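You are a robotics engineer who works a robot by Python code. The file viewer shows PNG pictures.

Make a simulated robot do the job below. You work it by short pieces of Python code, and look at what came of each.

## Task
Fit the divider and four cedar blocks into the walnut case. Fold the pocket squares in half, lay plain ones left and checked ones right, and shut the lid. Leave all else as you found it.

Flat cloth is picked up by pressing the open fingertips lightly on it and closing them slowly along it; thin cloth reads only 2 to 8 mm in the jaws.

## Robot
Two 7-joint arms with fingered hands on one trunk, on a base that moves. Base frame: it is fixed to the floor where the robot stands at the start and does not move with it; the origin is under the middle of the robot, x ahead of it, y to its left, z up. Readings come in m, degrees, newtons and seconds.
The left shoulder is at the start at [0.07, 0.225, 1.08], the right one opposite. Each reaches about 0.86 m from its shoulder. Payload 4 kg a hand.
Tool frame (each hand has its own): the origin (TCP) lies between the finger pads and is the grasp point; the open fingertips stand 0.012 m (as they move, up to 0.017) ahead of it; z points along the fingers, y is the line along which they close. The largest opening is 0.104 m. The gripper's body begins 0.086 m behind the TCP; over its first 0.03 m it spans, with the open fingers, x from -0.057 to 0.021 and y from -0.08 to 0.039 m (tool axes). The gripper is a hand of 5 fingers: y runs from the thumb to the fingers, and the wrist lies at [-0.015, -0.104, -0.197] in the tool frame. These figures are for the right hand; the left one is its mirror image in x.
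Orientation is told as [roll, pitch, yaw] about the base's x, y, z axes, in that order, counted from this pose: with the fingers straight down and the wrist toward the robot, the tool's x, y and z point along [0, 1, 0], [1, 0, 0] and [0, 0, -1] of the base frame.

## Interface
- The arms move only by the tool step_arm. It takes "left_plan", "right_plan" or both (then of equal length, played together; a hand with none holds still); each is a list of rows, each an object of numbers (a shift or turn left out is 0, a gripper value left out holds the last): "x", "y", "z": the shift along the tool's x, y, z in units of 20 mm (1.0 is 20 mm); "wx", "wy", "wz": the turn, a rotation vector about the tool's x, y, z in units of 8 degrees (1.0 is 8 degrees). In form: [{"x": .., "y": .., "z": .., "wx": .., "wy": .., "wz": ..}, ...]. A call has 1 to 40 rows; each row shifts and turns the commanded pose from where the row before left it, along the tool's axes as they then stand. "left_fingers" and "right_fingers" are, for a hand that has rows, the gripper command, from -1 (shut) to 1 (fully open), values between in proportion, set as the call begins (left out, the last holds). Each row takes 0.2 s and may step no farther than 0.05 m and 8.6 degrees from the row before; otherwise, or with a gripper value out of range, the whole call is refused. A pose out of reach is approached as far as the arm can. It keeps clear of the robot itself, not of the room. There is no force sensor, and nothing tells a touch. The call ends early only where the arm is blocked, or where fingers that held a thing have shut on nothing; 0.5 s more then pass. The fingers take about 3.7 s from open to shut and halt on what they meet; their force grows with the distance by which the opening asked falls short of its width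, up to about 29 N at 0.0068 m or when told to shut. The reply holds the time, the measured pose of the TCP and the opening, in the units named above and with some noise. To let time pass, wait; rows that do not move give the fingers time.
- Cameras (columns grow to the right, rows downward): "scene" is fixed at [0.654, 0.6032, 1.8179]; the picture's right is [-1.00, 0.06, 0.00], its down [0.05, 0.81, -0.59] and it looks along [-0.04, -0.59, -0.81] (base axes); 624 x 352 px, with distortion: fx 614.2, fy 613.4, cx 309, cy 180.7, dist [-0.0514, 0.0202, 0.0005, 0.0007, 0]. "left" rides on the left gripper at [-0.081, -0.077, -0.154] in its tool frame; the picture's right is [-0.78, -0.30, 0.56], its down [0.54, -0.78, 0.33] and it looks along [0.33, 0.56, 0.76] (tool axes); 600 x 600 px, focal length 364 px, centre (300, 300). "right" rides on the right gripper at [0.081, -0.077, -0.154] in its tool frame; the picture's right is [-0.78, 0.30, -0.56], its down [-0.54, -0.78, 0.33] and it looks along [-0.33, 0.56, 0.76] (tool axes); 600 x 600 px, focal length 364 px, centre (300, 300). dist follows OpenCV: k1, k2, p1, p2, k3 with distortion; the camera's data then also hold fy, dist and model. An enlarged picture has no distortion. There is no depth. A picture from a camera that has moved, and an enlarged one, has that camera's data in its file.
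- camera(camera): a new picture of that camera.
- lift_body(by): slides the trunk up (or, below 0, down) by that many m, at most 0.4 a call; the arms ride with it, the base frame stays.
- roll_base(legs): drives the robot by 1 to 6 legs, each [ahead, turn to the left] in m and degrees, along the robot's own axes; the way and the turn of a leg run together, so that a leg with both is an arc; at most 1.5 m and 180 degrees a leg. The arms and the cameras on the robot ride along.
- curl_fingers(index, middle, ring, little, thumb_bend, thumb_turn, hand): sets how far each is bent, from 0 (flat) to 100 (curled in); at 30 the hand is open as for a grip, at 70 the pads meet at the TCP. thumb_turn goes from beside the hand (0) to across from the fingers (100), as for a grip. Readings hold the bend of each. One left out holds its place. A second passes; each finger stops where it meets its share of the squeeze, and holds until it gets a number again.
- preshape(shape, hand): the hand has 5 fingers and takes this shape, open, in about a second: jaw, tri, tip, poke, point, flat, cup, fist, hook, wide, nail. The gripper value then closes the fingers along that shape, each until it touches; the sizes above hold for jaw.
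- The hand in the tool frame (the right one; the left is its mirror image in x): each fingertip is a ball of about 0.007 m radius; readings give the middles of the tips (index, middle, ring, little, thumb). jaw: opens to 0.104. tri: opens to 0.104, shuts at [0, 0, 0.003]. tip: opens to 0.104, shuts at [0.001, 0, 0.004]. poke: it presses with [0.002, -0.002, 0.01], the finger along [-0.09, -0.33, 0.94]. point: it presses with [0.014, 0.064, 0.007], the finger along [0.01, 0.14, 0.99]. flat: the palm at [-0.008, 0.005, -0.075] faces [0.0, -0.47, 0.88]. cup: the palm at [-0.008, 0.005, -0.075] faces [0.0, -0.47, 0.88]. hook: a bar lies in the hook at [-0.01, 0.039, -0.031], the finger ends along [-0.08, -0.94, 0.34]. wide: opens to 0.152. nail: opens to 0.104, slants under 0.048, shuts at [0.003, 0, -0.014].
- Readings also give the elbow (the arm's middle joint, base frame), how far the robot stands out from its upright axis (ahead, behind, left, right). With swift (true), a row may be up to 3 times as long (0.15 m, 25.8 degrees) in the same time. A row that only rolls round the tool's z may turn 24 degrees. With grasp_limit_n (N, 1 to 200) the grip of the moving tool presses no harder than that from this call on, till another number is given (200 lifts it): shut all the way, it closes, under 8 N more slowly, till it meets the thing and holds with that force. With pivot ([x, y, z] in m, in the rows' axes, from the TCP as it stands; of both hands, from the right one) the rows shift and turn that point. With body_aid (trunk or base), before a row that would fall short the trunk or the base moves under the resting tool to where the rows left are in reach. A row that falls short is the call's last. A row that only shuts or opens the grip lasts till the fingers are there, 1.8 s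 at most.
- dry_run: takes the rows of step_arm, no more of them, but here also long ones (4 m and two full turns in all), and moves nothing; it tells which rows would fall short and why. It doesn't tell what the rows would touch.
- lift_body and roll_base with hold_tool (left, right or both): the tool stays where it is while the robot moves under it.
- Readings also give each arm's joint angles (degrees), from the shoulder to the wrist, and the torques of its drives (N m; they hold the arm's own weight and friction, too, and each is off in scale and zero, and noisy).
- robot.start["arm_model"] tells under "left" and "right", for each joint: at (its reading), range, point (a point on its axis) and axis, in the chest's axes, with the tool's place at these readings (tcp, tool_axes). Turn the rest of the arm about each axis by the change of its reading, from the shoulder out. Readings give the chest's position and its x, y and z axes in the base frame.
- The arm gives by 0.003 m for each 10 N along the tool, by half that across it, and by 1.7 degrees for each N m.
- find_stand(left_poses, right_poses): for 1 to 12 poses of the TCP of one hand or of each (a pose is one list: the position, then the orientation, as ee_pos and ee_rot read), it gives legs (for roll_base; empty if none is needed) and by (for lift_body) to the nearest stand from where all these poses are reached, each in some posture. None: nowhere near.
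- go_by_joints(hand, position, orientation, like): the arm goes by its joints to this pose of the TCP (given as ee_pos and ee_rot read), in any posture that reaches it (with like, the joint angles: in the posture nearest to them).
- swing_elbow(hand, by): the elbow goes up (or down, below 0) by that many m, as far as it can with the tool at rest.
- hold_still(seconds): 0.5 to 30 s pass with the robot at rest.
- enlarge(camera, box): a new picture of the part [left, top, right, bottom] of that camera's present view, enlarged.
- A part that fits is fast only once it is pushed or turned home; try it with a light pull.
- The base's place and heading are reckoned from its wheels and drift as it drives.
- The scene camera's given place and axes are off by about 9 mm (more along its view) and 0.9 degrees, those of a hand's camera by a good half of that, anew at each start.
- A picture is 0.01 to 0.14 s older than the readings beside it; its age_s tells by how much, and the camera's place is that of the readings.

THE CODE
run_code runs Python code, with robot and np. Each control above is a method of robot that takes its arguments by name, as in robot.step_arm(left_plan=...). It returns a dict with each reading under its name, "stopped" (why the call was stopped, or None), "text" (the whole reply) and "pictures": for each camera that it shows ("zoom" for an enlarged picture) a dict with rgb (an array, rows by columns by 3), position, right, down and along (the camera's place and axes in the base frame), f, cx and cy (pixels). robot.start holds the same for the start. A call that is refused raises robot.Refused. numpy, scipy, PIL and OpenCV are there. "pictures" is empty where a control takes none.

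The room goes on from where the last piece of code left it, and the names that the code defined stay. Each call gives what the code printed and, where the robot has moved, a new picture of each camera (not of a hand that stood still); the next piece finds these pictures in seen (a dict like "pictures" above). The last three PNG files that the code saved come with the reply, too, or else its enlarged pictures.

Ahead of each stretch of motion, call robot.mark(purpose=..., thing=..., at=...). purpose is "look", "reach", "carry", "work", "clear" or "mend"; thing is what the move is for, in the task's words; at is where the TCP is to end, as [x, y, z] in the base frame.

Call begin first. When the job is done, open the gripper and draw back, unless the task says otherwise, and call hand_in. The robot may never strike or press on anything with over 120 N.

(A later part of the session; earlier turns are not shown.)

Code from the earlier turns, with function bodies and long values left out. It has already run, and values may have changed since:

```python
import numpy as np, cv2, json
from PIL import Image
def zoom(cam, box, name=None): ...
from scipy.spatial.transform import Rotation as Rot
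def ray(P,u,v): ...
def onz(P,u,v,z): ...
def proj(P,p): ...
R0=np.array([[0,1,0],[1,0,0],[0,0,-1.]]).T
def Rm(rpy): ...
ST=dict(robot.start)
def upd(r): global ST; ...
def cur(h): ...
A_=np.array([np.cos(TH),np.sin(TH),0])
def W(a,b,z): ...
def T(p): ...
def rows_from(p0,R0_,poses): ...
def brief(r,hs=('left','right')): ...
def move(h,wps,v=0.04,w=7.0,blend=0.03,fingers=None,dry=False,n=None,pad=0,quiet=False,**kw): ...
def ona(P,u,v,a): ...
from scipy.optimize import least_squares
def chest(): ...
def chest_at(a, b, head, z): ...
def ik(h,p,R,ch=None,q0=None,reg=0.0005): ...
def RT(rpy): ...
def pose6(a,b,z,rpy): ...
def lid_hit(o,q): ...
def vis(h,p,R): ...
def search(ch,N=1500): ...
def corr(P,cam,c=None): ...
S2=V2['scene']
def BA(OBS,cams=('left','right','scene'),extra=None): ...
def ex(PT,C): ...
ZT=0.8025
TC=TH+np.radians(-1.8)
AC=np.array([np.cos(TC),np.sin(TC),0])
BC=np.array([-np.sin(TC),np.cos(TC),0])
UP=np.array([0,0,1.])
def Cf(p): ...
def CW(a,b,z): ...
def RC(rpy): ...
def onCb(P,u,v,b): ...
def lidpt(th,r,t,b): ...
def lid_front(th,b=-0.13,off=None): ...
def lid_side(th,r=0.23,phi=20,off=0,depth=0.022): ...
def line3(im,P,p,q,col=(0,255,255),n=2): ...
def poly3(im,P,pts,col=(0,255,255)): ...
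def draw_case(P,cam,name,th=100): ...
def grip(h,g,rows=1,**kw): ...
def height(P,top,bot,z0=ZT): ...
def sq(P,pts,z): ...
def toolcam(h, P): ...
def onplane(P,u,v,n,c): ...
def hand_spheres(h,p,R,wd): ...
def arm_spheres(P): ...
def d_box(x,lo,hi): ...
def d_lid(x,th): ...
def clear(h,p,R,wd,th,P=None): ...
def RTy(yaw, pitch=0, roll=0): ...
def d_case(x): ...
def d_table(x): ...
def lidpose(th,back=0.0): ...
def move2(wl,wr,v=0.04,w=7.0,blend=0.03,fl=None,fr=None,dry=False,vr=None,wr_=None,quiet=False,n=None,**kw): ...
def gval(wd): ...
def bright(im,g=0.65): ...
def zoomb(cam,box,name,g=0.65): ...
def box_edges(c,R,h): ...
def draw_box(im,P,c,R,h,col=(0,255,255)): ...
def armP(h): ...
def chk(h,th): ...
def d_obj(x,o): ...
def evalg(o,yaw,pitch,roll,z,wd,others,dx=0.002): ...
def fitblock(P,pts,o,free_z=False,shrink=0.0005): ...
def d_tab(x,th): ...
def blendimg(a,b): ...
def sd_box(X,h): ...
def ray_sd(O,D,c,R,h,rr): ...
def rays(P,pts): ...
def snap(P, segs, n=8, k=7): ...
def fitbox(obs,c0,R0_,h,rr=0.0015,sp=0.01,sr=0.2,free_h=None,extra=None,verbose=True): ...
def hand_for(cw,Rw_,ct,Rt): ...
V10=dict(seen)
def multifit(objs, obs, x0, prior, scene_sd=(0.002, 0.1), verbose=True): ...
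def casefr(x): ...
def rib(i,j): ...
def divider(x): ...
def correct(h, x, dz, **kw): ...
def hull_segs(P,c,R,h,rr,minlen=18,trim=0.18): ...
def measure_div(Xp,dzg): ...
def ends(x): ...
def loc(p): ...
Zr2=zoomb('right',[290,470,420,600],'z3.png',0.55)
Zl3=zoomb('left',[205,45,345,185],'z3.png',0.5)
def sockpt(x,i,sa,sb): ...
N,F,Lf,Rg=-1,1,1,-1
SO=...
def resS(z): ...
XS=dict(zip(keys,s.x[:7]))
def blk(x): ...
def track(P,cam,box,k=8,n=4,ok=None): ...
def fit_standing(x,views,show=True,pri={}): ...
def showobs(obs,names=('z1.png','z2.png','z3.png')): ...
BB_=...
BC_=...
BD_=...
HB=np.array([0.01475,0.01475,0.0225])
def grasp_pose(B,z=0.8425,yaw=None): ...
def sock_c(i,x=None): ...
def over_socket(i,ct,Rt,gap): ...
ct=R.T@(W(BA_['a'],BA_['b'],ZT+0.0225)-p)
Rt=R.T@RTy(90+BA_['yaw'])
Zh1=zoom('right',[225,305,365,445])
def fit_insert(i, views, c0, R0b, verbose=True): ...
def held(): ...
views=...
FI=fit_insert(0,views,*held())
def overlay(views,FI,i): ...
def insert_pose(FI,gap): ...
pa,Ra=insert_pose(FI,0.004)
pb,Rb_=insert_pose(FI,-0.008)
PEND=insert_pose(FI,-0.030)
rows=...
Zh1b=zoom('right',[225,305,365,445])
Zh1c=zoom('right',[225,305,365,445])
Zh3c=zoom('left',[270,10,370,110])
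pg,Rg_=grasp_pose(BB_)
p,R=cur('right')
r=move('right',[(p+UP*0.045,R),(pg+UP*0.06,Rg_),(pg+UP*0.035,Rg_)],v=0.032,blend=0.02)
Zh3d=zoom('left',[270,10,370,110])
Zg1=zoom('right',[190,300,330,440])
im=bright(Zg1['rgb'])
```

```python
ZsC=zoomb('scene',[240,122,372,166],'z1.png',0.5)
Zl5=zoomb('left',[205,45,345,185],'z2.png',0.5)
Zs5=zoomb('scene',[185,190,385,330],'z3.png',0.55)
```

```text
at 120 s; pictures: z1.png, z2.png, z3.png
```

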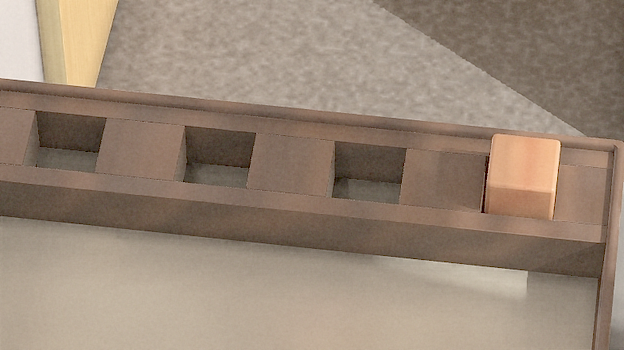

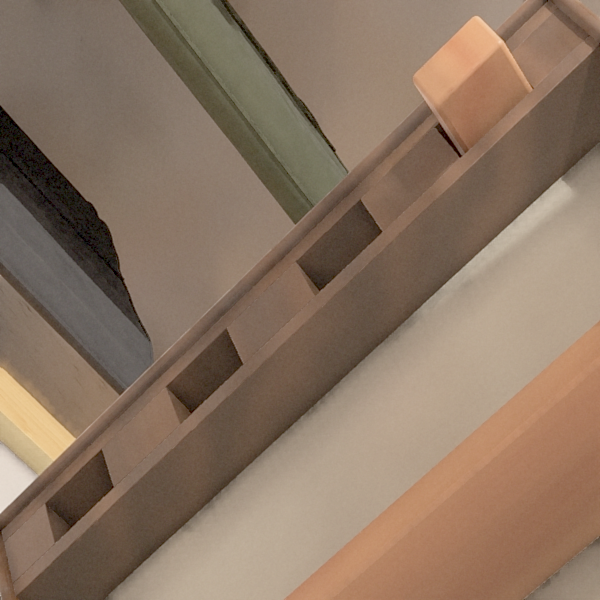

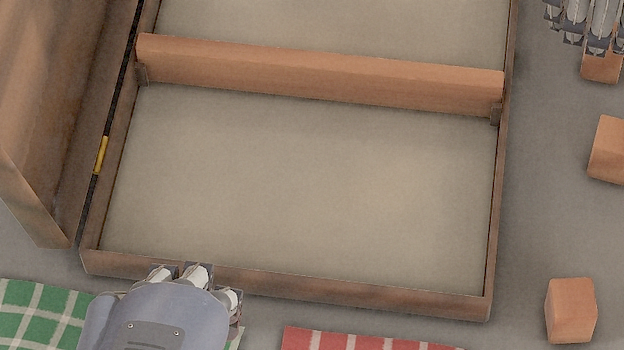

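```python
def fit_rail(obs,x):
    def res(z):
        y=dict(x,a=z[0],b=z[1],yaw=z[2])
        return np.concatenate([proj(corr(P,cam),sockpt(y,i,sa,sb))-[u,v] for cam,P,i,sa,sb,u,v in obs])
    s=least_squares(res,[x['a'],x['b'],x['yaw']],x_scale=[.001,.001,.2]);print('rail',s.x,'rms',np.sqrt(np.mean(s.fun**2)).round(2))
    return dict(x,a=s.x[0],b=s.x[1],yaw=s.x[2])
XS0=dict(XS)
fit_rail([o for o in SO if o[0]=='scene'],XS0)
so=[('scene',ZsC,1,F,Rg,335,141),('scene',ZsC,1,N,Rg,407,148),('scene',ZsC,1,N,Lf,399,204),('scene',ZsC,1,F,Lf,326,197),
('scene',ZsC,2,F,Rg,185,125),('scene',ZsC,2,N,Rg,256,133),('scene',ZsC,2,N,Lf,246,189),('scene',ZsC,2,F,Lf,173,181),
('scene',ZsC,3,F,Rg,35,110),('scene',ZsC,3,N,Rg,107,117),('scene',ZsC,3,N,Lf,95,173),('scene',ZsC,3,F,Lf,22,165)]
XS=fit_rail(so,XS0)
xl0=fit_rail([o for o in SO if o[1] is Zl3],XS0)
xl=fit_rail([('left',Zl5,1,N,Rg,361,199),('left',Zl5,1,F,Rg,296,260),('left',Zl5,1,N,Lf,381,232),('left',Zl5,2,N,Rg,227,328),('left',Zl5,2,F,Rg,166,386),('left',Zl5,2,N,Lf,243,364),('left',Zl5,3,N,Rg,102,449),('left',Zl5,3,F,Rg,46,501),('left',Zl5,3,N,Lf,112,487)],XS0)
def protr(P,cam,xr,i,segs):
    Pb=dict(P,rgb=bright(P['rgb'],0.6));pts=snap(Pb,segs,4,4);O,D=rays(corr(P,cam),pts)
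    R=RC([0,0,xr['yaw']]);sc=sockpt(xr,i,0,0)
    s=least_squares(lambda z:np.r_[ray_sd(O,D,sc+np.array([z[0],z[1],z[2]-22.5])*1e-3,R,HB,0.0015)/2e-4,z[:2]/0.6],[0,0,18.],diff_step=None,jac='3-point');print('block',i,'stands out mm',s.x.round(1),np.sqrt(np.mean(s.fun**2)).round(1))
protr(Zl5,'left',xl,0,[((418,70),(470,19)),((484,20),(500,38)),((505,45),(527,83)),((416,85),(440,123))])
PL=corr(Zl5,'left');print('rail height over floor',height(PL,(560,80),(599,143),0.8066) if False else '')
o=corr(Zh3d,'left');print('rail depth',height(o,(452,270),(498,368),0.8066))
```

```text
rail [-0.1481 -0.1943  0.7802] rms 0.69
rail [-0.1452 -0.2003  2.1202] rms 0.69
rail [-0.1488 -0.1941  0.4998] rms 1.04
rail [-0.1449 -0.2017  1.5555] rms 1.01
block 0 stands out mm [-1.6  1.2 20.4] 1.3
rail height over floor 
rail depth 0.026460027597486335
at 120 s; pictures: none, as the robot has not moved
```

```python
def depth(P,top,bot,ztop):
    t=onz(P,*top,ztop);o,d=ray(P,*bot)
    s=((t-o)[:2]@d[:2])/(d[:2]@d[:2]);return ztop-(o+d*s)[2]
print('right cam',depth(corr(Zr2,'right'),(260,162),(162,149),XS['z']),depth(corr(Zr2,'right'),(533,297),(437,280),XS['z']))
print('scene',depth(corr(ZsC,'scene'),(335,141),(335,177),XS['z']),depth(corr(ZsC,'scene'),(185,125),(187,162),XS['z']),depth(corr(ZsC,'scene'),(35,110),(39,146),XS['z']))
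Zs6=zoomb('scene',[325,125,385,159],'z1.png',0.5)
Zs7=zoomb('scene',[325,205,385,239],'z2.png',0.5)
Zl6=zoomb('left',[290,30,360,100],'z3.png',0.5)
```

```text
right cam 0.026132568944229106 0.02304919133611827
scene 0.025040235208053208 0.025673499531222888 0.024884219125119955
at 120 s; pictures: z1.png, z2.png, z3.png
```

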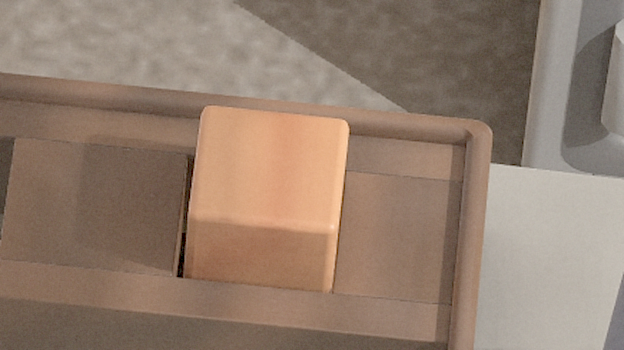

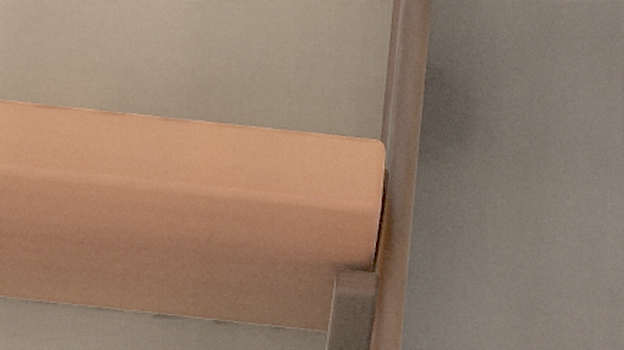

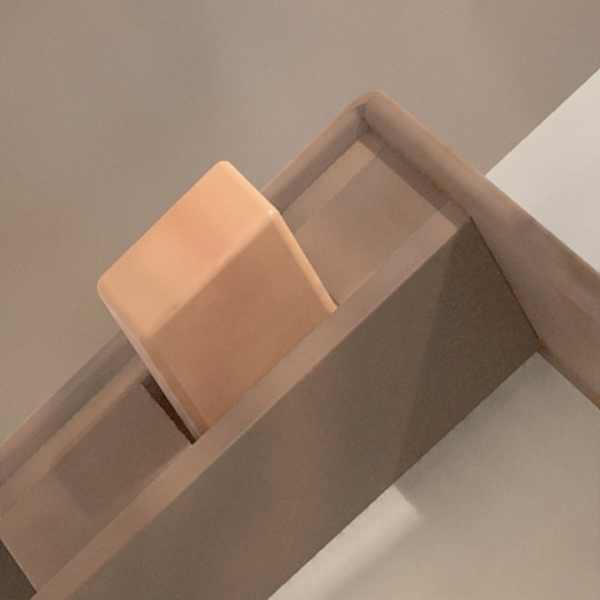

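```python
XS=dict(XS,a=-0.1448,b=-0.2010,yaw=1.95)
RAILYAW=1.7
# 3D templates of the visible edges, from the first insertion
CAMSH={'right':np.zeros(3),'scene':np.array([-0.2,-3.3,-3.9])*1e-3,'left':np.array([-0.4,-5.1,-3.6])*1e-3}
def shifted(P,cam):
    Q=corr(P,cam);Q['position']=Q['position']+CAMSH[cam];return Q
TPL={}
for cam,P,bs,ss,sg in views:
    Q=shifted(P,cam);b3=[];s3={}
    for seg in bs:
        e=[]
        for uv in seg:
            o,d=ray(Q,*uv);t=np.linspace(0,1.6,16001);X=(o+np.outer(t,d)-FI['c'])@FI['R'];e.append(X[np.argmin(sd_box(X,HB-0.0015))])
        b3.append(e)
    for key,segs in ss.items():
        s3[key]=[[FI['Rs'].T@(onz(Q,*uv,FI['sc'][2])-FI['sc']) for uv in seg] for seg in segs]
    TPL[cam]=(b3,s3,sg)
SOCKSH=FI['sc']-sockpt(XS0,0,0,0)
_sock_c=lambda i: sockpt(XS,i,0,0)+SOCKSH
def sock_c(i,x=None): return _sock_c(i)
ph0,Rh0=W(0.5411,-0.0861,0.8819),Rm([0.2,0.2,77.2])
ct1=Rh0.T@(FI['c']-ph0)+[0,0,0.0015];Rt1=Rh0.T@FI['R'];print(ct1,Rot.from_matrix(Rt1).as_rotvec(degrees=True),SOCKSH)
import inspect
def fit_insert(i,views,c0,R0b,verbose=True,k=4):
    pre=[]
    for cam,P,bs,ss,sg in views:
        Q=shifted(P,cam);Pb=dict(P,rgb=bright(P['rgb'],0.6));kk=k if cam!='scene' else max(3,k*0.6)
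        bp=snap(Pb,bs,4,kk);e=[]
        for (j,ed),segs in ss.items():
            O,D=rays(Q,snap(Pb,segs,3,kk));e.append((j,ed,O,D))
        pre.append((cam,rays(Q,bp),e,sg))
    cams=[c for c in dict.fromkeys(v[0] for v in views) if c!='right']
    s0=sock_c(i)
    def un(z):
        Rs=Rot.from_euler('z',TC+np.radians(RAILYAW+z[9]*0.3)).as_matrix()
        return c0+z[:3]*1e-3,R0b@Rot.from_rotvec(z[3:6],degrees=True).as_matrix(),s0+z[6:9]*1e-3,Rs
    def res(z):
        c,R,sc,Rs=un(z);out=[]
        for cam,(O,D),e,sg in pre:
            sh=np.zeros(3) if cam=='right' else z[10+3*cams.index(cam):13+3*cams.index(cam)]*1e-3
            out.append(ray_sd(O+sh,D,c,R,HB,0.0015)/sg)
            for j,ed,Oe,De in e:
                X=Oe+sh;X=X+De*((sc[2]-X[:,2])/De[:,2])[:,None];l=(X-sc)@Rs;l[:,0]-=(j-i)*0.0675
                ax,sn,w={'N':(0,-1,0.0320),'F':(0,1,0.0320),'L':(1,1,0.0318),'R':(1,-1,0.0318)}[ed]
                fs=np.sqrt(De[:,2]**2/(De[:,2]**2+(De@Rs[:,ax])**2))
                out.append((l[:,ax]-sn*w/2)*fs/sg)
        out+=[z[:3]/3,z[3:6]/4,z[6:9]/2,z[9:10],z[10:]/2]
        return np.concatenate(out)
    n=10+3*len(cams)
    s=least_squares(res,np.zeros(n),loss='cauchy',f_scale=2,jac=lambda z:np.array([(res(z+d)-res(z-d))/2e-2 for d in np.eye(n)*1e-2]).T,max_nfev=40)
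    c,R,sc,Rs=un(s.x);bot=c+R@np.array([0,0,0.0225]);off=Rs.T@(bot-sc)
    Rtar=Rs@Rot.from_euler('z',90,degrees=True).as_matrix()@R0
    rv=Rs.T@Rot.from_matrix(R@Rtar.T).as_rotvec(degrees=True)
    if verbose: print('bottom offset mm',(off*1e3).round(2),'tilt/yaw deg',rv.round(2),'rms',np.sqrt(np.mean(s.fun**2)).round(2),'max',np.abs(s.fun).max().round(1),'sock shift',s.x[6:10].round(1),'cam shifts',s.x[10:].round(1),'block shift',s.x[:3].round(1))
    return dict(c=c,R=R,sc=sc,Rs=Rs,Rtar=Rtar,off=off,rv=rv,sh={cm:s.x[10+3*j:13+3*j]*1e-3 for j,cm in enumerate(cams)})
def look_insert(i):
    c,R=held();F_=dict(c=c,R=R,sc=sock_c(i),Rs=Rot.from_euler('z',TC+np.radians(RAILYAW)).as_matrix(),sh={})
    pics={'right':zoom('right',[220,305,360,445])}
    u,v=proj(corr(S2,'scene'),F_['sc']);pics['scene']=zoom('scene',[int(u)-52,int(v)-34,int(u)+52,int(v)+25])
    u,v=proj(corr(robot.camera(camera='left')['pictures']['left'],'left'),F_['sc']);pics['left']=zoom('left',[int(u)-50,int(v)-55,int(u)+50,int(v)+45])
    for k in(12,6,3):
        vs=[]
        for cam,P in pics.items():
            b3,s3,sg=TPL[cam];Q=shifted(P,cam);Q['position']=Q['position']+F_['sh'].get(cam,0)
            inside=lambda s:all(4<x[0]<P['rgb'].shape[1]-4 and 4<x[1]<P['rgb'].shape[0]-4 for x in s)
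            bs=[[proj(Q,F_['c']+F_['R']@x) for x in seg] for seg in b3]
            ss={(j+i,ed):[s for s in [[proj(Q,F_['sc']+F_['Rs']@x) for x in seg] for seg in segs] if inside(s)] for (j,ed),segs in s3.items() if j+i<4}
            vs.append((cam,P,bs,{a:b for a,b in ss.items() if b},sg))
        F_=fit_insert(i,vs,F_['c'],F_['R'],k=k)
    for k,(cam,P) in enumerate(pics.items()):
        im=bright(P['rgb'],0.55).copy();Q=shifted(P,cam);Q['position']=Q['position']+F_['sh'].get(cam,0)
        draw_box(im,Q,F_['c'],F_['R'],HB-0.0004)
        for j in range(4): poly3(im,Q,[F_['sc']+F_['Rs']@np.array([(j-i)*0.0675+a*.016,b*.016,0]) for a,b in[(-1,-1),(-1,1),(1,1),(1,-1)]],(0,255,0))
        Image.fromarray(im).save('z%d.png'%(k+1))
    return F_
def pick_and_hover(B,i,pre=True):
    global ct,Rt
    pg,Rg_=grasp_pose(B,z=0.8438)
    r=move('right',[(pg+UP*0.02,Rg_),(pg,Rg_)],v=0.016,blend=0.01)
    r=grip('right',-1,grasp_limit_n=12);print(r['right_gripper_width'],r['right_fingertips'])
    assert r['right_gripper_width']>0.02
    p,R=cur('right');ct,Rt=ct1,Rt1
    ph,Rh=hand_for(sock_c(i)+UP*(0.0105+0.0225),RC([0,0,90+RAILYAW]),ct,Rt)
    robot.mark(purpose='carry',thing='cedar block',at=[float(x) for x in ph-UP*0.034])
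    mid=(p+ph)/2;mid[2]=0.915
    r=move('right',[(p+UP*0.065,R),(mid,Rh),(ph+UP*0.028,Rh),(ph,Rh)],v=0.032,blend=0.018)
BB_,oB=fit_standing(dict(BB_),[('right',Zg1,1.5e-4,lambda p:not(p[0]>255 and p[1]>430))],pri=dict(h=.0002,w=.0001))
pick_and_hover(BB_,1)
FI=look_insert(1)
```

```text
[-0.0026 -0.001   0.0191] [-2.3482 -0.5702  0.9327] [ 0.0003 -0.0012 -0.0016]
  B rms mm 0.07;
  scene shift [0. 0. 0.] [0. 0. 0.]
{'a': (0.4321, 0.0003), 'b': (0.0442, 0.0002), 'yaw': (-5.4947, 0.3311), 'z0': (0.8016, 0.0007), 'h': (0.045, 0.0002), 'w': (0.0293, 0.0001)}
right pos [ 0.4303 -0.0422  0.8433] T [0.43   0.0452 0.8433] rot [0.2, -0.2, 73.0] w 0.043 q [13.1, 42.9, -43.5, 138.0, 60.0, -76.6, -27.6] elb [0.192, -0.345, 0.95]
stopped None clock 121.3 chest [0.2038, 0.1164, 1.1914] base [0.2065, 0.1166, -19.3]
0.0256 [[0.0063, 0.0202, 0.0039], [-0.011, 0.0216, 0.004], [-0.027, 0.0146, 0.0002], [-0.0433, 0.016, -0.0113], [0.0002, -0.0201, 0.002]]
right pos [ 0.5808 -0.2156  0.8837] T [ 0.6123 -0.0944  0.8837] rot [0.5, 2.3, 78.8] w 0.0252 q [38.1, 42.0, -35.1, 100.0, 86.4, -90.7, -58.5] elb [0.285, -0.375, 1.003]
stopped None clock 125.3 chest [0.2035, 0.1164, 1.1914] base [0.2065, 0.1166, -19.3]
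bottom offset mm [ 0.06 -1.5  10.39] tilt/yaw deg [-3.04 -2.42  1.21] rms 1.84 max 11.2 sock shift [ 0.1 -0.6  1.3  0.4] cam shifts [ 0.7 -1.8  0.4  0.7 -1.   1. ] block shift [0.3 0.  0.8]
bottom offset mm [ 0.07 -1.59 10.42] tilt/yaw deg [-3.4  -2.34  1.53] rms 1.12 max 7.1 sock shift [ 0.2 -0.5  0.9  0.4] cam shifts [ 0.8 -1.6  0.2  0.9 -0.8  0.8] block shift [ 0.2  0.1 -0.3]
bottom offset mm [ 0.07 -1.59 10.42] tilt/yaw deg [-3.39 -2.37  1.54] rms 0.98 max 6.7 sock shift [ 0.2 -0.5  1.   0.4] cam shifts [ 0.8 -1.6  0.2  0.9 -0.7  0.9] block shift [-0. -0.  0.]
at 125 s; pictures: scene, right, z1.png, z2.png, z3.png
```

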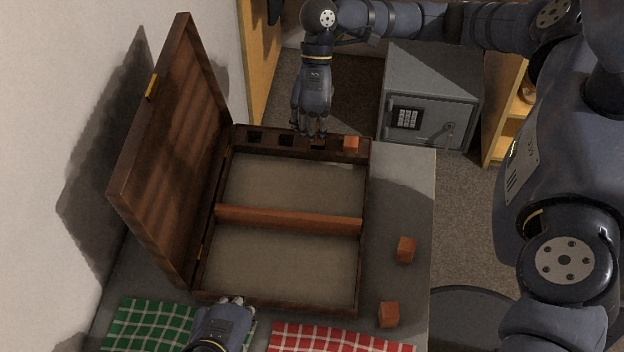

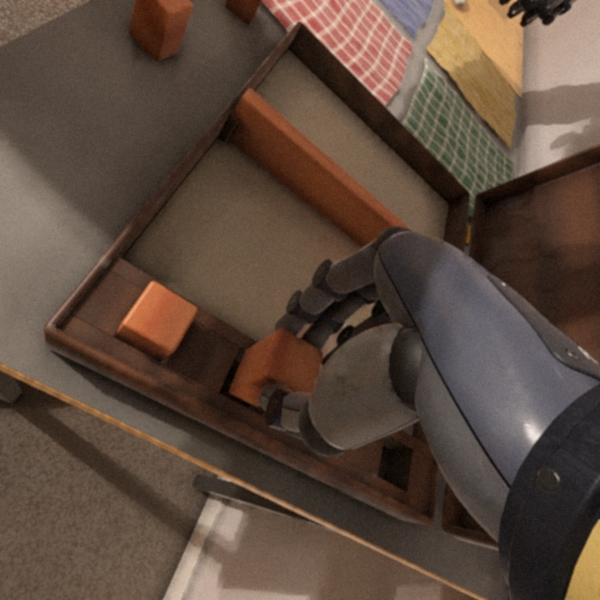

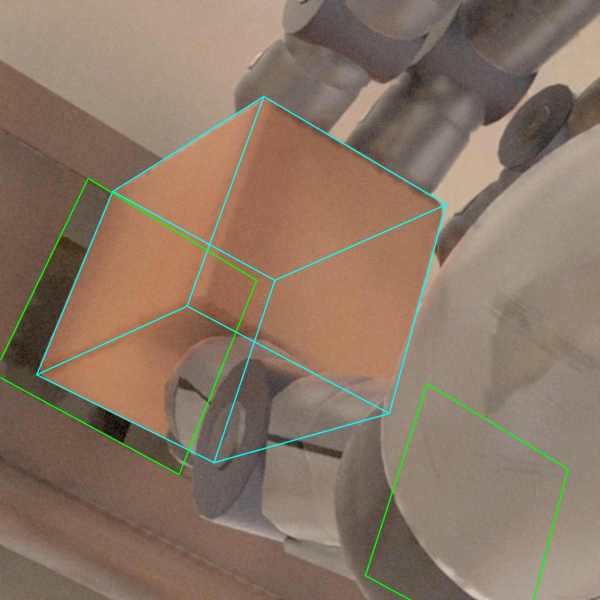

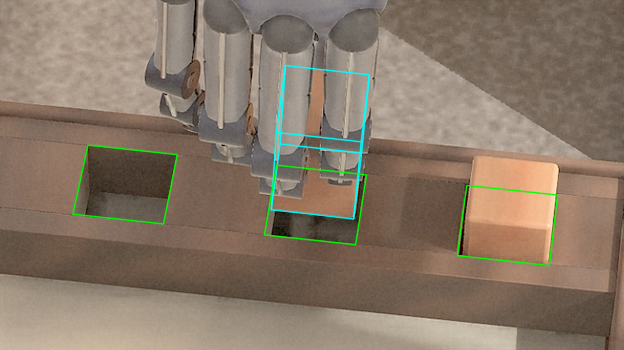

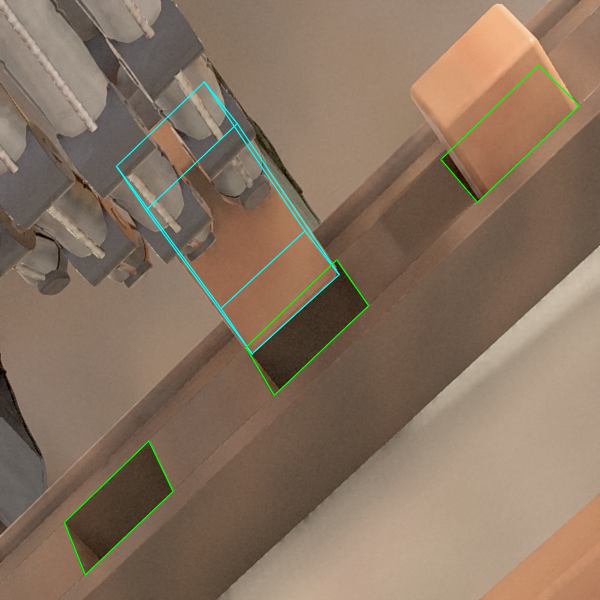

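```python
def enter(FI):
    pa,Ra=insert_pose(FI,0.004)
    robot.mark(purpose='work',thing='cedar block',at=[float(x) for x in pa-UP*0.028])
    p,R=cur('right');A=zoom('right',[220,305,360,445])
    rows=rows_from(p,R,[((p+pa)/2+(pa-p)*[0.3,0.3,0],Ra),(pa,Ra),(pa-UP*0.002,Ra),(pa-UP*0.005,Ra),(pa-UP*0.008,Ra),(pa-UP*0.012,Ra)])
    r=upd(robot.step_arm(right_plan=rows));lag=cur('right')[0][2]-(pa[2]-0.012);print('lag',round(lag,4),r['right_fingertips'])
    B=zoom('right',[220,305,360,445]);Image.fromarray(blendimg(bright(A['rgb']),bright(B['rgb']))).save('z1.png')
    return pa,Ra,lag
pa,Ra,lag=enter(FI)
u,v=proj(corr(V10['left'],'left'),FI['sc'])
Zq=zoomb('left',[240,40,340,140],'z3.png',0.55)
```

```text
lag 0.0006 [[0.0063, 0.0202, 0.0039], [-0.0098, 0.0214, 0.0034], [-0.0262, 0.0141, -0.0005], [-0.0433, 0.016, -0.0113], [0.0005, -0.0194, 0.0031]]
at 127 s; pictures: scene, right, z1.png, z3.png
```

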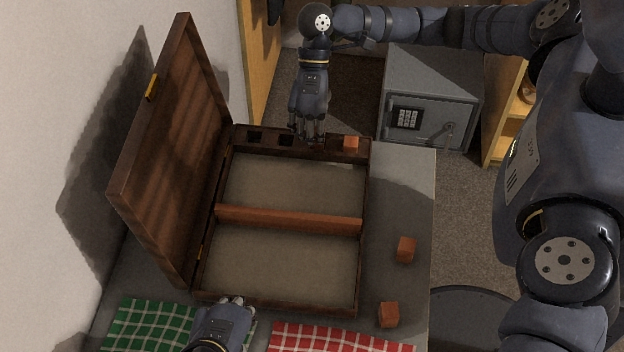

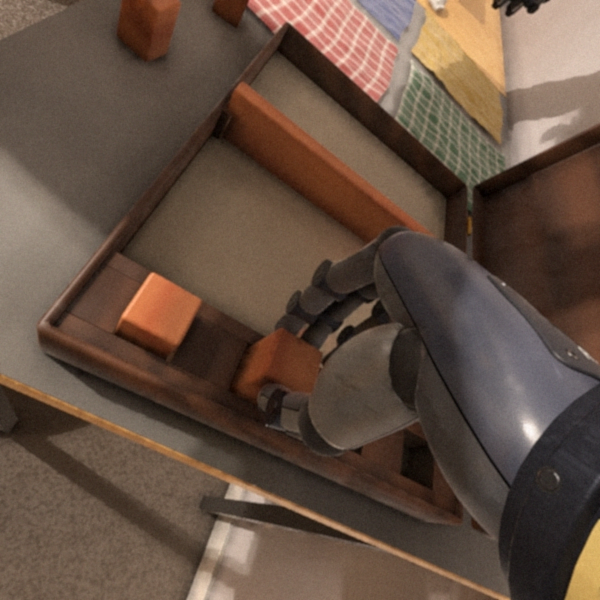

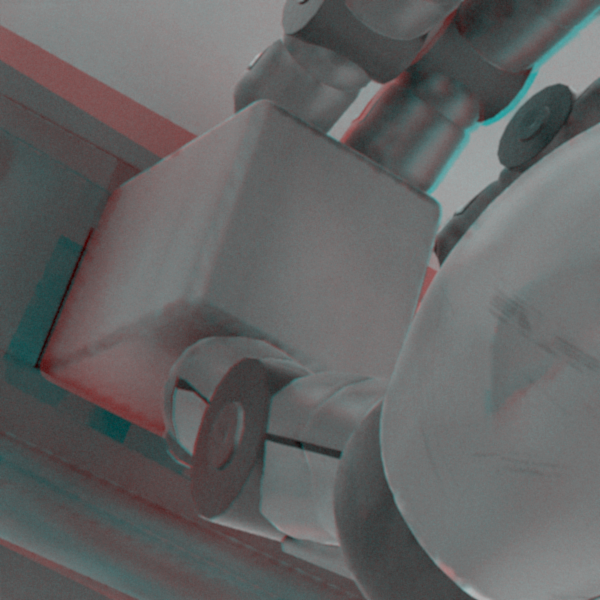

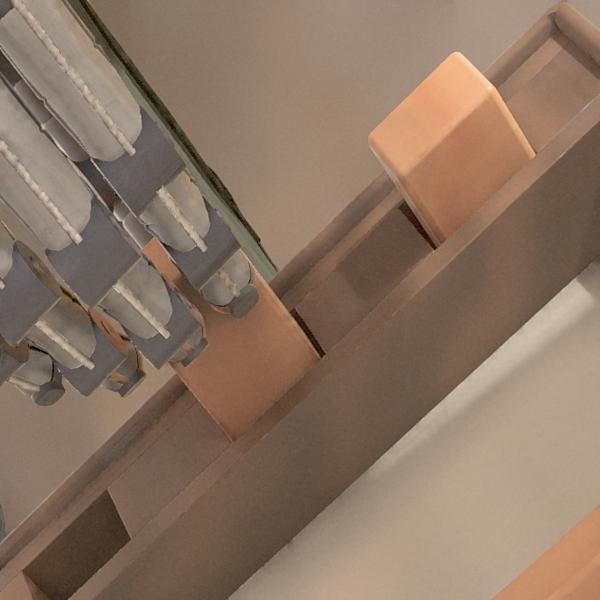

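```python
def finish(nextB=None,depth=0.016):
    p,R=cur('right')
    r=move('right',[(p-UP*depth,R)],v=0.006);print('lag',cur('right')[0][2]-(p[2]-depth),r['right_joint torques'])
    robot.mark(purpose='clear',thing='cedar block',at=[float(x) for x in p+UP*0.03])
    r=grip('right',gval(0.038))
finish()
p,R=cur('right');pg,Rg_=grasp_pose(BC_)
wps=[(p+UP*0.055,R),(W(0.52,0.05,0.905),Rg_),(pg+UP*0.05+A_*0.01,Rg_),(pg+UP*0.03,Rg_)]
r=move('right',wps+[(pg,Rg_)],dry=True)
if 'every row' in r['text']:
    robot.mark(purpose='reach',thing='cedar block',at=[float(x) for x in pg])
    r=move('right',wps[:1],v=0.025);r=move('right',wps[1:],v=0.035,blend=0.025,fingers=gval(0.043))
    Zg1=zoom('right',[190,300,330,440]);im=bright(Zg1['rgb']);draw_box(im,corr(Zg1,'right'),*blk(dict(BC_,z0=ZT))[:3]);Image.fromarray(im).save('z3.png')
Zl5=zoomb('left',[205,30,345,170],'z2.png',0.5)
```

```text
right pos [ 0.5826 -0.2164  0.8498] T [ 0.6142 -0.0948  0.8498] rot [2.7, -1.0, 77.4] w 0.025 q [35.0, 40.8, -34.9, 94.7, 87.3, -88.0, -62.6] elb [0.279, -0.368, 0.99]
stopped None clock 128.0 chest [0.2037, 0.1163, 1.1914] base [0.2065, 0.1166, -19.3]
lag -0.00029999999999996696 [12.88, 4.8, 6.8, 3.22, 0.73, 0.29, -0.05]
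11 every row is in reach
right fingertips at the last pose, as now bent (base frame): [[0.44, 0.07, 0.839], [0.455, 0.065, 0.839], [0.471, 0.059, 0.843], [0.486, 0.055, 0.855], [0.427, 0.02, 0.84]]
right pos [ 0.5831 -0.2168  0.9055] T [ 0.6148 -0.0951  0.9055] rot [2.6, -1.0, 77.4] w 0.037 q [39.6, 41.8, -33.1, 98.4, 90.6, -92.6, -56.8] elb [0.29, -0.377, 1.007]
stopped None clock 130.3 chest [0.2037, 0.1163, 1.1914] base [0.2065, 0.1166, -19.3]
right pos [0.436  0.0444 0.8728] T [0.4182 0.1312 0.8728] rot [0.0, 0.1, 68.9] w 0.0418 q [22.2, 26.7, -57.5, 140.3, 45.2, -86.2, -7.0] elb [0.269, -0.286, 0.915]
stopped None clock 132.9 chest [0.2036, 0.1161, 1.1908] base [0.2065, 0.1166, -19.3]
at 133 s; pictures: scene, right, z3.png, z2.png
```

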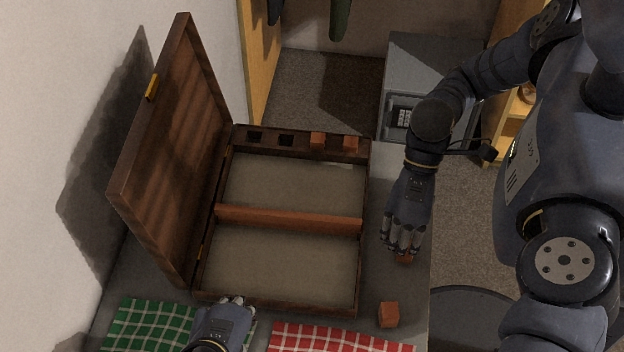

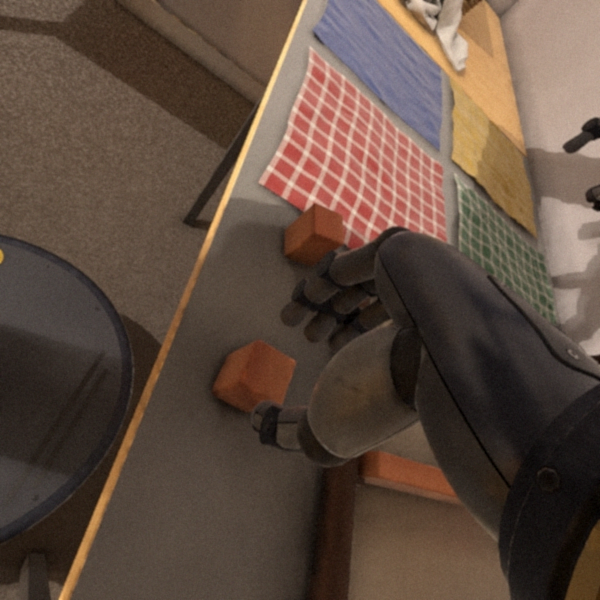

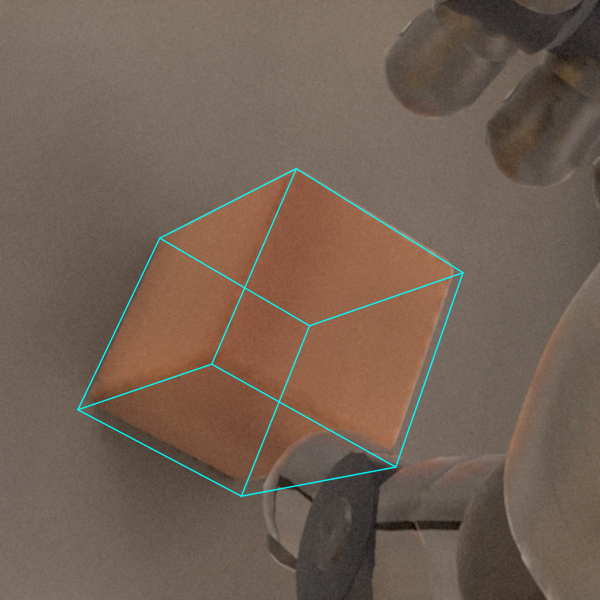

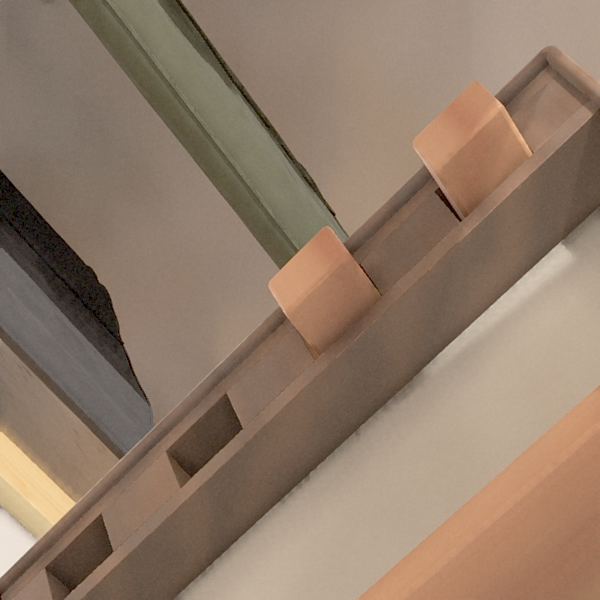

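```python
ct1=np.array([-0.0026,-0.0003,0.0190]);Rt1=Rot.from_rotvec([-0.5,0.5,0],degrees=True).as_matrix()
SOCKSH=SOCKSH+np.array([0.1,-0.4,0.7])*1e-3
BC_,oB=fit_standing(dict(BC_),[('right',Zg1,1.5e-4,lambda p:not(p[0]>255 and p[1]>430))],pri=dict(h=.0002,w=.0001))
pick_and_hover(BC_,2)
FI=look_insert(2)
```

```text
B rms mm 0.08;
  scene shift [0. 0. 0.] [0. 0. 0.]
{'a': (0.4221, 0.0003), 'b': (0.1329, 0.0002), 'yaw': (-9.0037, 0.3411), 'z0': (0.8009, 0.0008), 'h': (0.0449, 0.0002), 'w': (0.0295, 0.0001)}
right pos [0.4378 0.0465 0.8439] T [0.4195 0.1336 0.8439] rot [0.0, 0.1, 69.4] w 0.0418 q [19.7, 28.2, -59.4, 136.9, 42.9, -81.2, -10.7] elb [0.253, -0.288, 0.913]
stopped None clock 134.0 chest [0.2037, 0.1164, 1.1907] base [0.2065, 0.1166, -19.3]
0.0251 [[0.0062, 0.019, 0.0034], [-0.0109, 0.0207, 0.0042], [-0.0269, 0.0133, 0.0001], [-0.0416, 0.016, -0.0129], [-0.0002, -0.0198, 0.0032]]
right pos [ 0.6478 -0.2304  0.8818] T [ 0.6809 -0.0954  0.8818] rot [-0.2, 0.2, 78.2] w 0.0248 q [46.1, 34.1, -36.7, 82.8, 85.1, -91.7, -66.2] elb [0.339, -0.355, 1.008]
stopped None clock 138.9 chest [0.2035, 0.1163, 1.1907] base [0.2065, 0.1166, -19.3]
bottom offset mm [-1.9  -2.04  8.09] tilt/yaw deg [-0.74  0.69  0.69] rms 3.86 max 18.4 sock shift [ 1.5  0.4 -1.2  0.4] cam shifts [2.  0.2 0.7 2.1 2.2 0.5] block shift [-0.6 -0.5 -1.3]
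bottom offset mm [-2.19 -1.82  8.16] tilt/yaw deg [-0.21  0.39  0.83] rms 3.49 max 18.9 sock shift [ 1.5 -0.  -0.7  0.3] cam shifts [ 2.1 -0.9  0.4  2.1  0.9  0.6] block shift [-0.5 -0.3  0.6]
bottom offset mm [-2.18 -1.83  8.18] tilt/yaw deg [-0.27  0.47  0.93] rms 2.94 max 15.3 sock shift [ 1.5 -0.  -0.7  0.3] cam shifts [ 2.1 -0.9  0.4  2.   1.8  0.9] block shift [ 0.  0. -0.]
at 139 s; pictures: scene, right, z1.png, z2.png, z3.png
```

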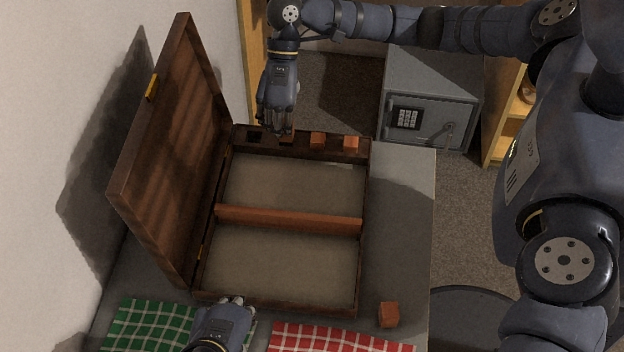

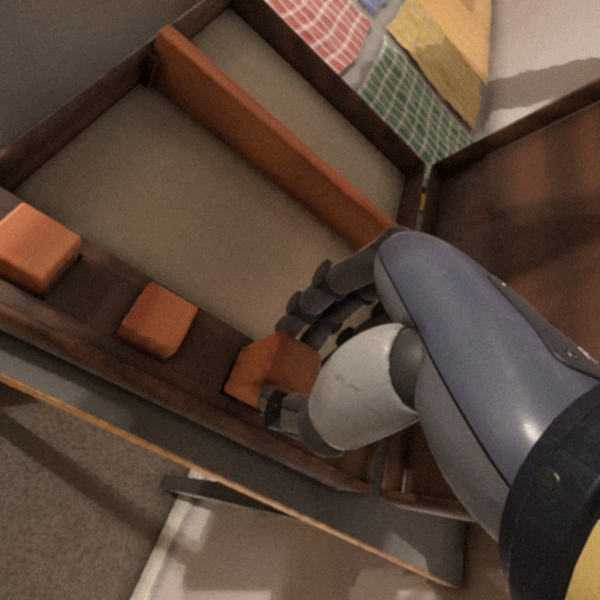

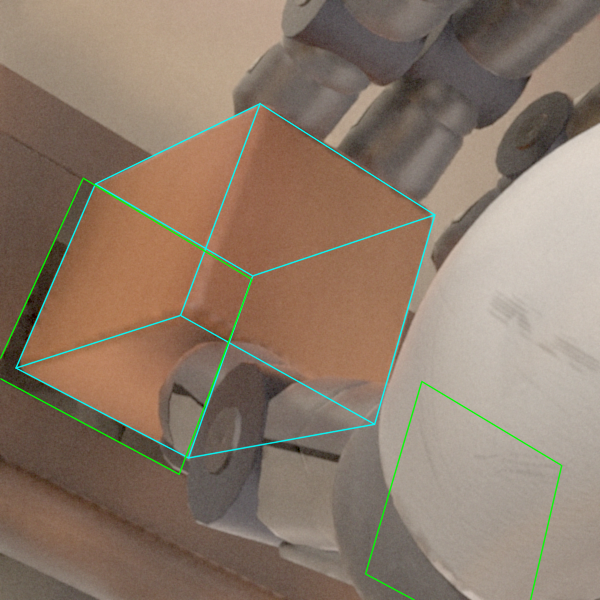

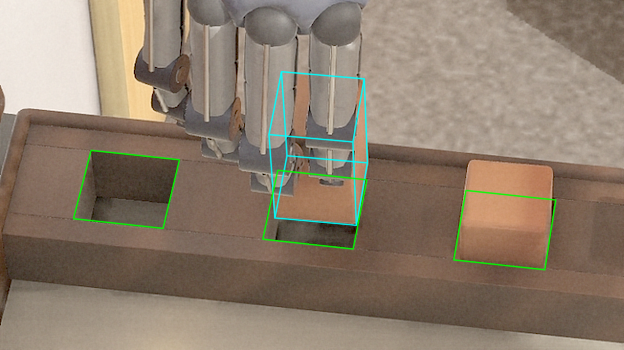

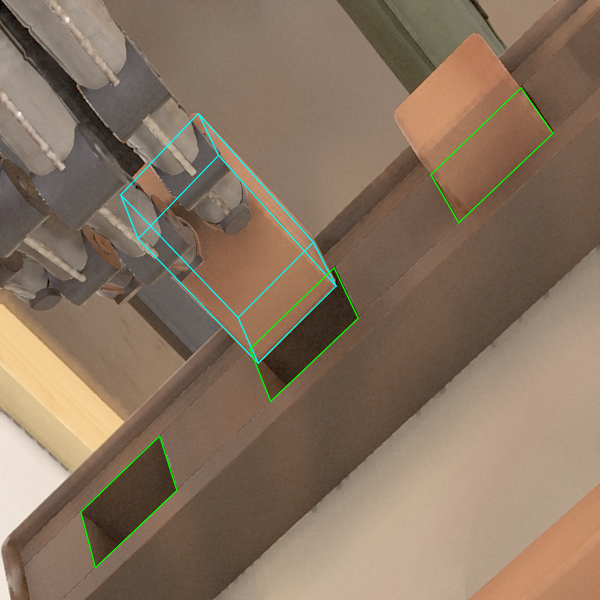

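```python
pa,Ra,lag=enter(FI)
Zq=zoomb('left',[205,70,305,170],'z3.png',0.55)
```

```text
lag 0.0003 [[0.0062, 0.019, 0.0034], [-0.0109, 0.0207, 0.0042], [-0.0269, 0.0133, 0.0001], [-0.0416, 0.016, -0.0129], [0.0003, -0.0217, 0.0028]]
at 140 s; pictures: scene, right, z1.png, z3.png
```

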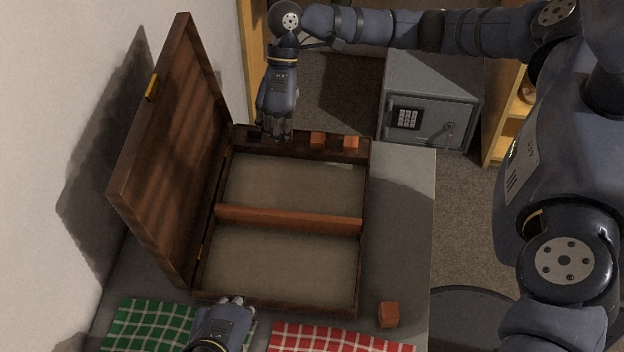

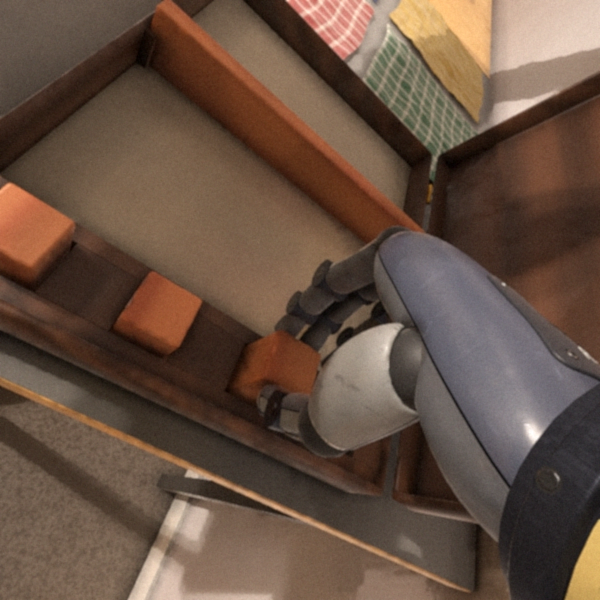

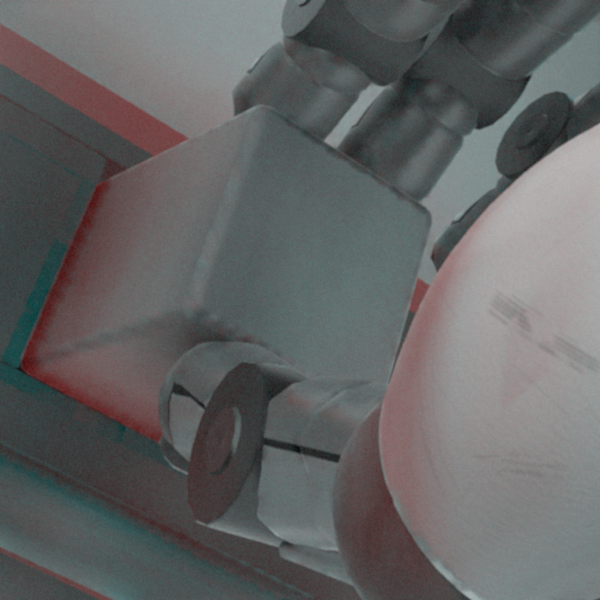

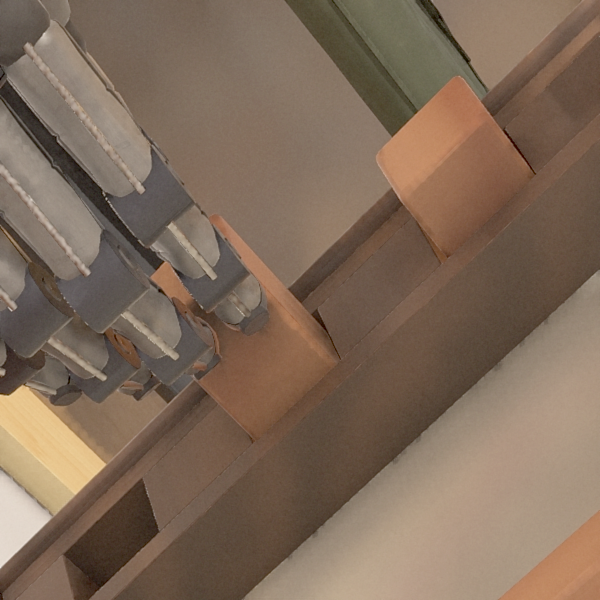

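```python
finish()
p,R=cur('right');pg,Rg_=grasp_pose(BD_)
wps=[(p+UP*0.055,R),(W(0.55,0.12,0.91),Rg_),(pg+UP*0.052+A_*0.01,Rg_),(pg+UP*0.03,Rg_)]
r=move('right',wps+[(pg,Rg_)],dry=True)
if 'every row' in r['text']:
    robot.mark(purpose='reach',thing='cedar block',at=[float(x) for x in pg])
    r=move('right',wps[:1],v=0.025);r=move('right',wps[1:],v=0.04,blend=0.025,fingers=gval(0.043))
    print(T(ST['right_elbow']))
    Zg1=zoom('right',[190,300,330,440]);im=bright(Zg1['rgb']);draw_box(im,corr(Zg1,'right'),*blk(dict(BD_,z0=ZT))[:3]);Image.fromarray(im).save('z3.png')
```

```text
right pos [ 0.6495 -0.2292  0.8499] T [ 0.6823 -0.0939  0.8499] rot [-0.7, 0.1, 77.7] w 0.0248 q [43.5, 33.4, -37.4, 80.9, 83.3, -88.4, -69.0] elb [0.333, -0.349, 0.997]
stopped None clock 141.6 chest [0.2037, 0.1163, 1.1907] base [0.2065, 0.1166, -19.3]
lag 0.0 [15.59, 3.05, 6.74, 3.01, 0.75, 0.25, 0.01]
15 every row is in reach
right fingertips at the last pose, as now bent (base frame): [[0.483, 0.197, 0.84], [0.5, 0.196, 0.84], [0.516, 0.196, 0.844], [0.531, 0.198, 0.856], [0.488, 0.144, 0.841]]
right pos [ 0.6498 -0.2291  0.9051] T [ 0.6826 -0.0938  0.9051] rot [-0.8, 0.1, 77.7] w 0.0374 q [47.7, 34.3, -35.8, 84.6, 85.6, -93.1, -63.6] elb [0.343, -0.357, 1.015]
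stopped None clock 144.0 chest [0.2038, 0.1163, 1.1907] base [0.2065, 0.1166, -19.3]
right pos [0.4886 0.1709 0.873 ] T [0.4443 0.2657 0.873 ] rot [-0.1, -0.2, 88.4] w 0.0414 q [35.4, 3.0, -68.2, 115.4, 52.4, -85.2, -18.1] elb [0.382, -0.183, 0.926]
stopped None clock 147.1 chest [0.2037, 0.1161, 1.1912] base [0.2065, 0.1166, -19.3]
[ 0.411  -0.1025  0.926 ]
at 147 s; pictures: scene, right, z3.png
```

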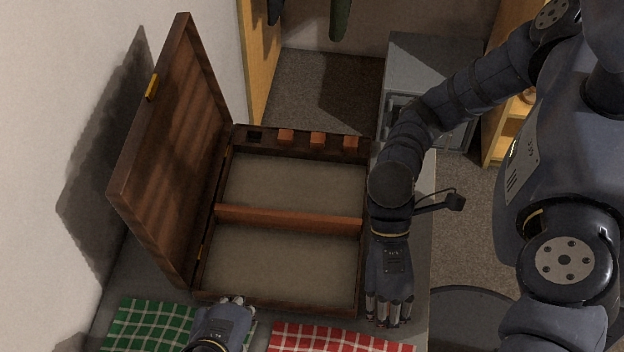

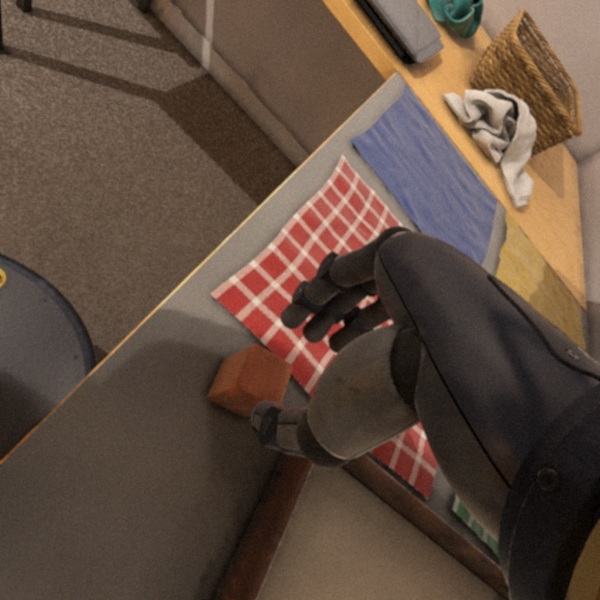

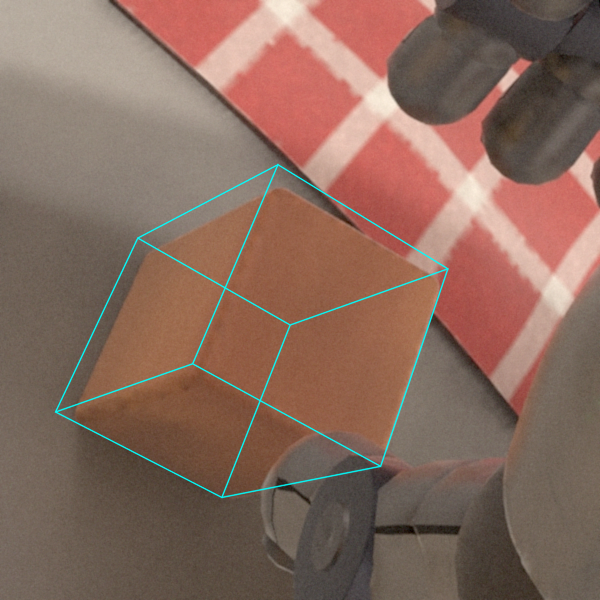

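```python
BD_,oB=fit_standing(dict(BD_,a=0.4465,b=0.2635,h=0.045,w=0.0294),[('right',Zg1,1.5e-4,lambda p:not(p[0]>255 and p[1]>430))],pri=dict(h=.0002,w=.0001,z0=0.002))
SOCKSH=SOCKSH+np.array([1.2,0.4,0])*1e-3
ph,Rh=hand_for(sock_c(3)+UP*(-0.024+0.0225),RC([0,0,90+RAILYAW]),ct1,Rt1);print(clear('right',ph-AC*0.003+BC*0.004,Rh,0.038,100),clear('right',ph-AC*0.003+BC*0.004+UP*0.06,Rh,0.038,100))
pick_and_hover(BD_,3)
FI=look_insert(3)
```

```text
B rms mm 0.07;
  scene shift [0. 0. 0.] [0. 0. 0.]
{'a': (0.4471, 0.0002), 'b': (0.265, 0.0003), 'yaw': (10.9398, 0.3432), 'z0': (0.8011, 0.0008), 'h': (0.045, 0.0002), 'w': (0.0293, 0.0001)}
{'hand_lid': 0.012, 'wall': 0.156, 'table': 0.036} {'hand_lid': 0.023, 'wall': 0.156, 'table': 0.096}
right pos [0.4889 0.1696 0.8439] T [0.4448 0.2644 0.8439] rot [-0.1, -0.2, 89.3] w 0.0414 q [33.5, 4.8, -69.9, 112.9, 51.6, -81.5, -22.0] elb [0.37, -0.19, 0.92]
stopped None clock 148.3 chest [0.2037, 0.1164, 1.1912] base [0.2065, 0.1166, -19.3]
0.0232 [[0.0071, 0.0175, 0.0046], [-0.0112, 0.0195, 0.0037], [-0.0266, 0.012, -0.0001], [-0.0432, 0.0142, -0.0122], [0.0005, -0.0213, 0.0028]]
right pos [ 0.7173 -0.242   0.8849] T [ 0.7513 -0.0928  0.8849] rot [-0.6, 0.8, 78.6] w 0.024 q [56.7, 24.4, -39.4, 61.0, 81.5, -92.7, -75.4] elb [0.404, -0.324, 1.037]
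stopped None clock 153.9 chest [0.2037, 0.1164, 1.1916] base [0.2065, 0.1166, -19.3]
bottom offset mm [ 2.09  0.92 10.98] tilt/yaw deg [ 0.92 -1.38  2.14] rms 6.21 max 23.9 sock shift [ 0.  -0.3 -0.7  0.3] cam shifts [ 1.9 -0.6  0.9  2.3  0.6  0. ] block shift [-0.8 -0.8 -1.1]
bottom offset mm [ 1.52  1.   10.94] tilt/yaw deg [ 1.35 -1.4   2.24] rms 4.7 max 18.3 sock shift [ 0.6 -0.4 -1.  -0.3] cam shifts [ 2.7 -0.8  0.6  2.5  0.7 -0.1] block shift [ 0.  -0.1 -0.3]
bottom offset mm [ 1.47  0.97 10.93] tilt/yaw deg [ 1.32 -1.37  2.2 ] rms 4.91 max 22.2 sock shift [ 0.7 -0.3 -1.  -0. ] cam shifts [ 2.7 -0.8  0.5  2.5  0.8 -0. ] block shift [0. 0. 0.]
at 154 s; pictures: scene, right, z1.png, z2.png, z3.png
```

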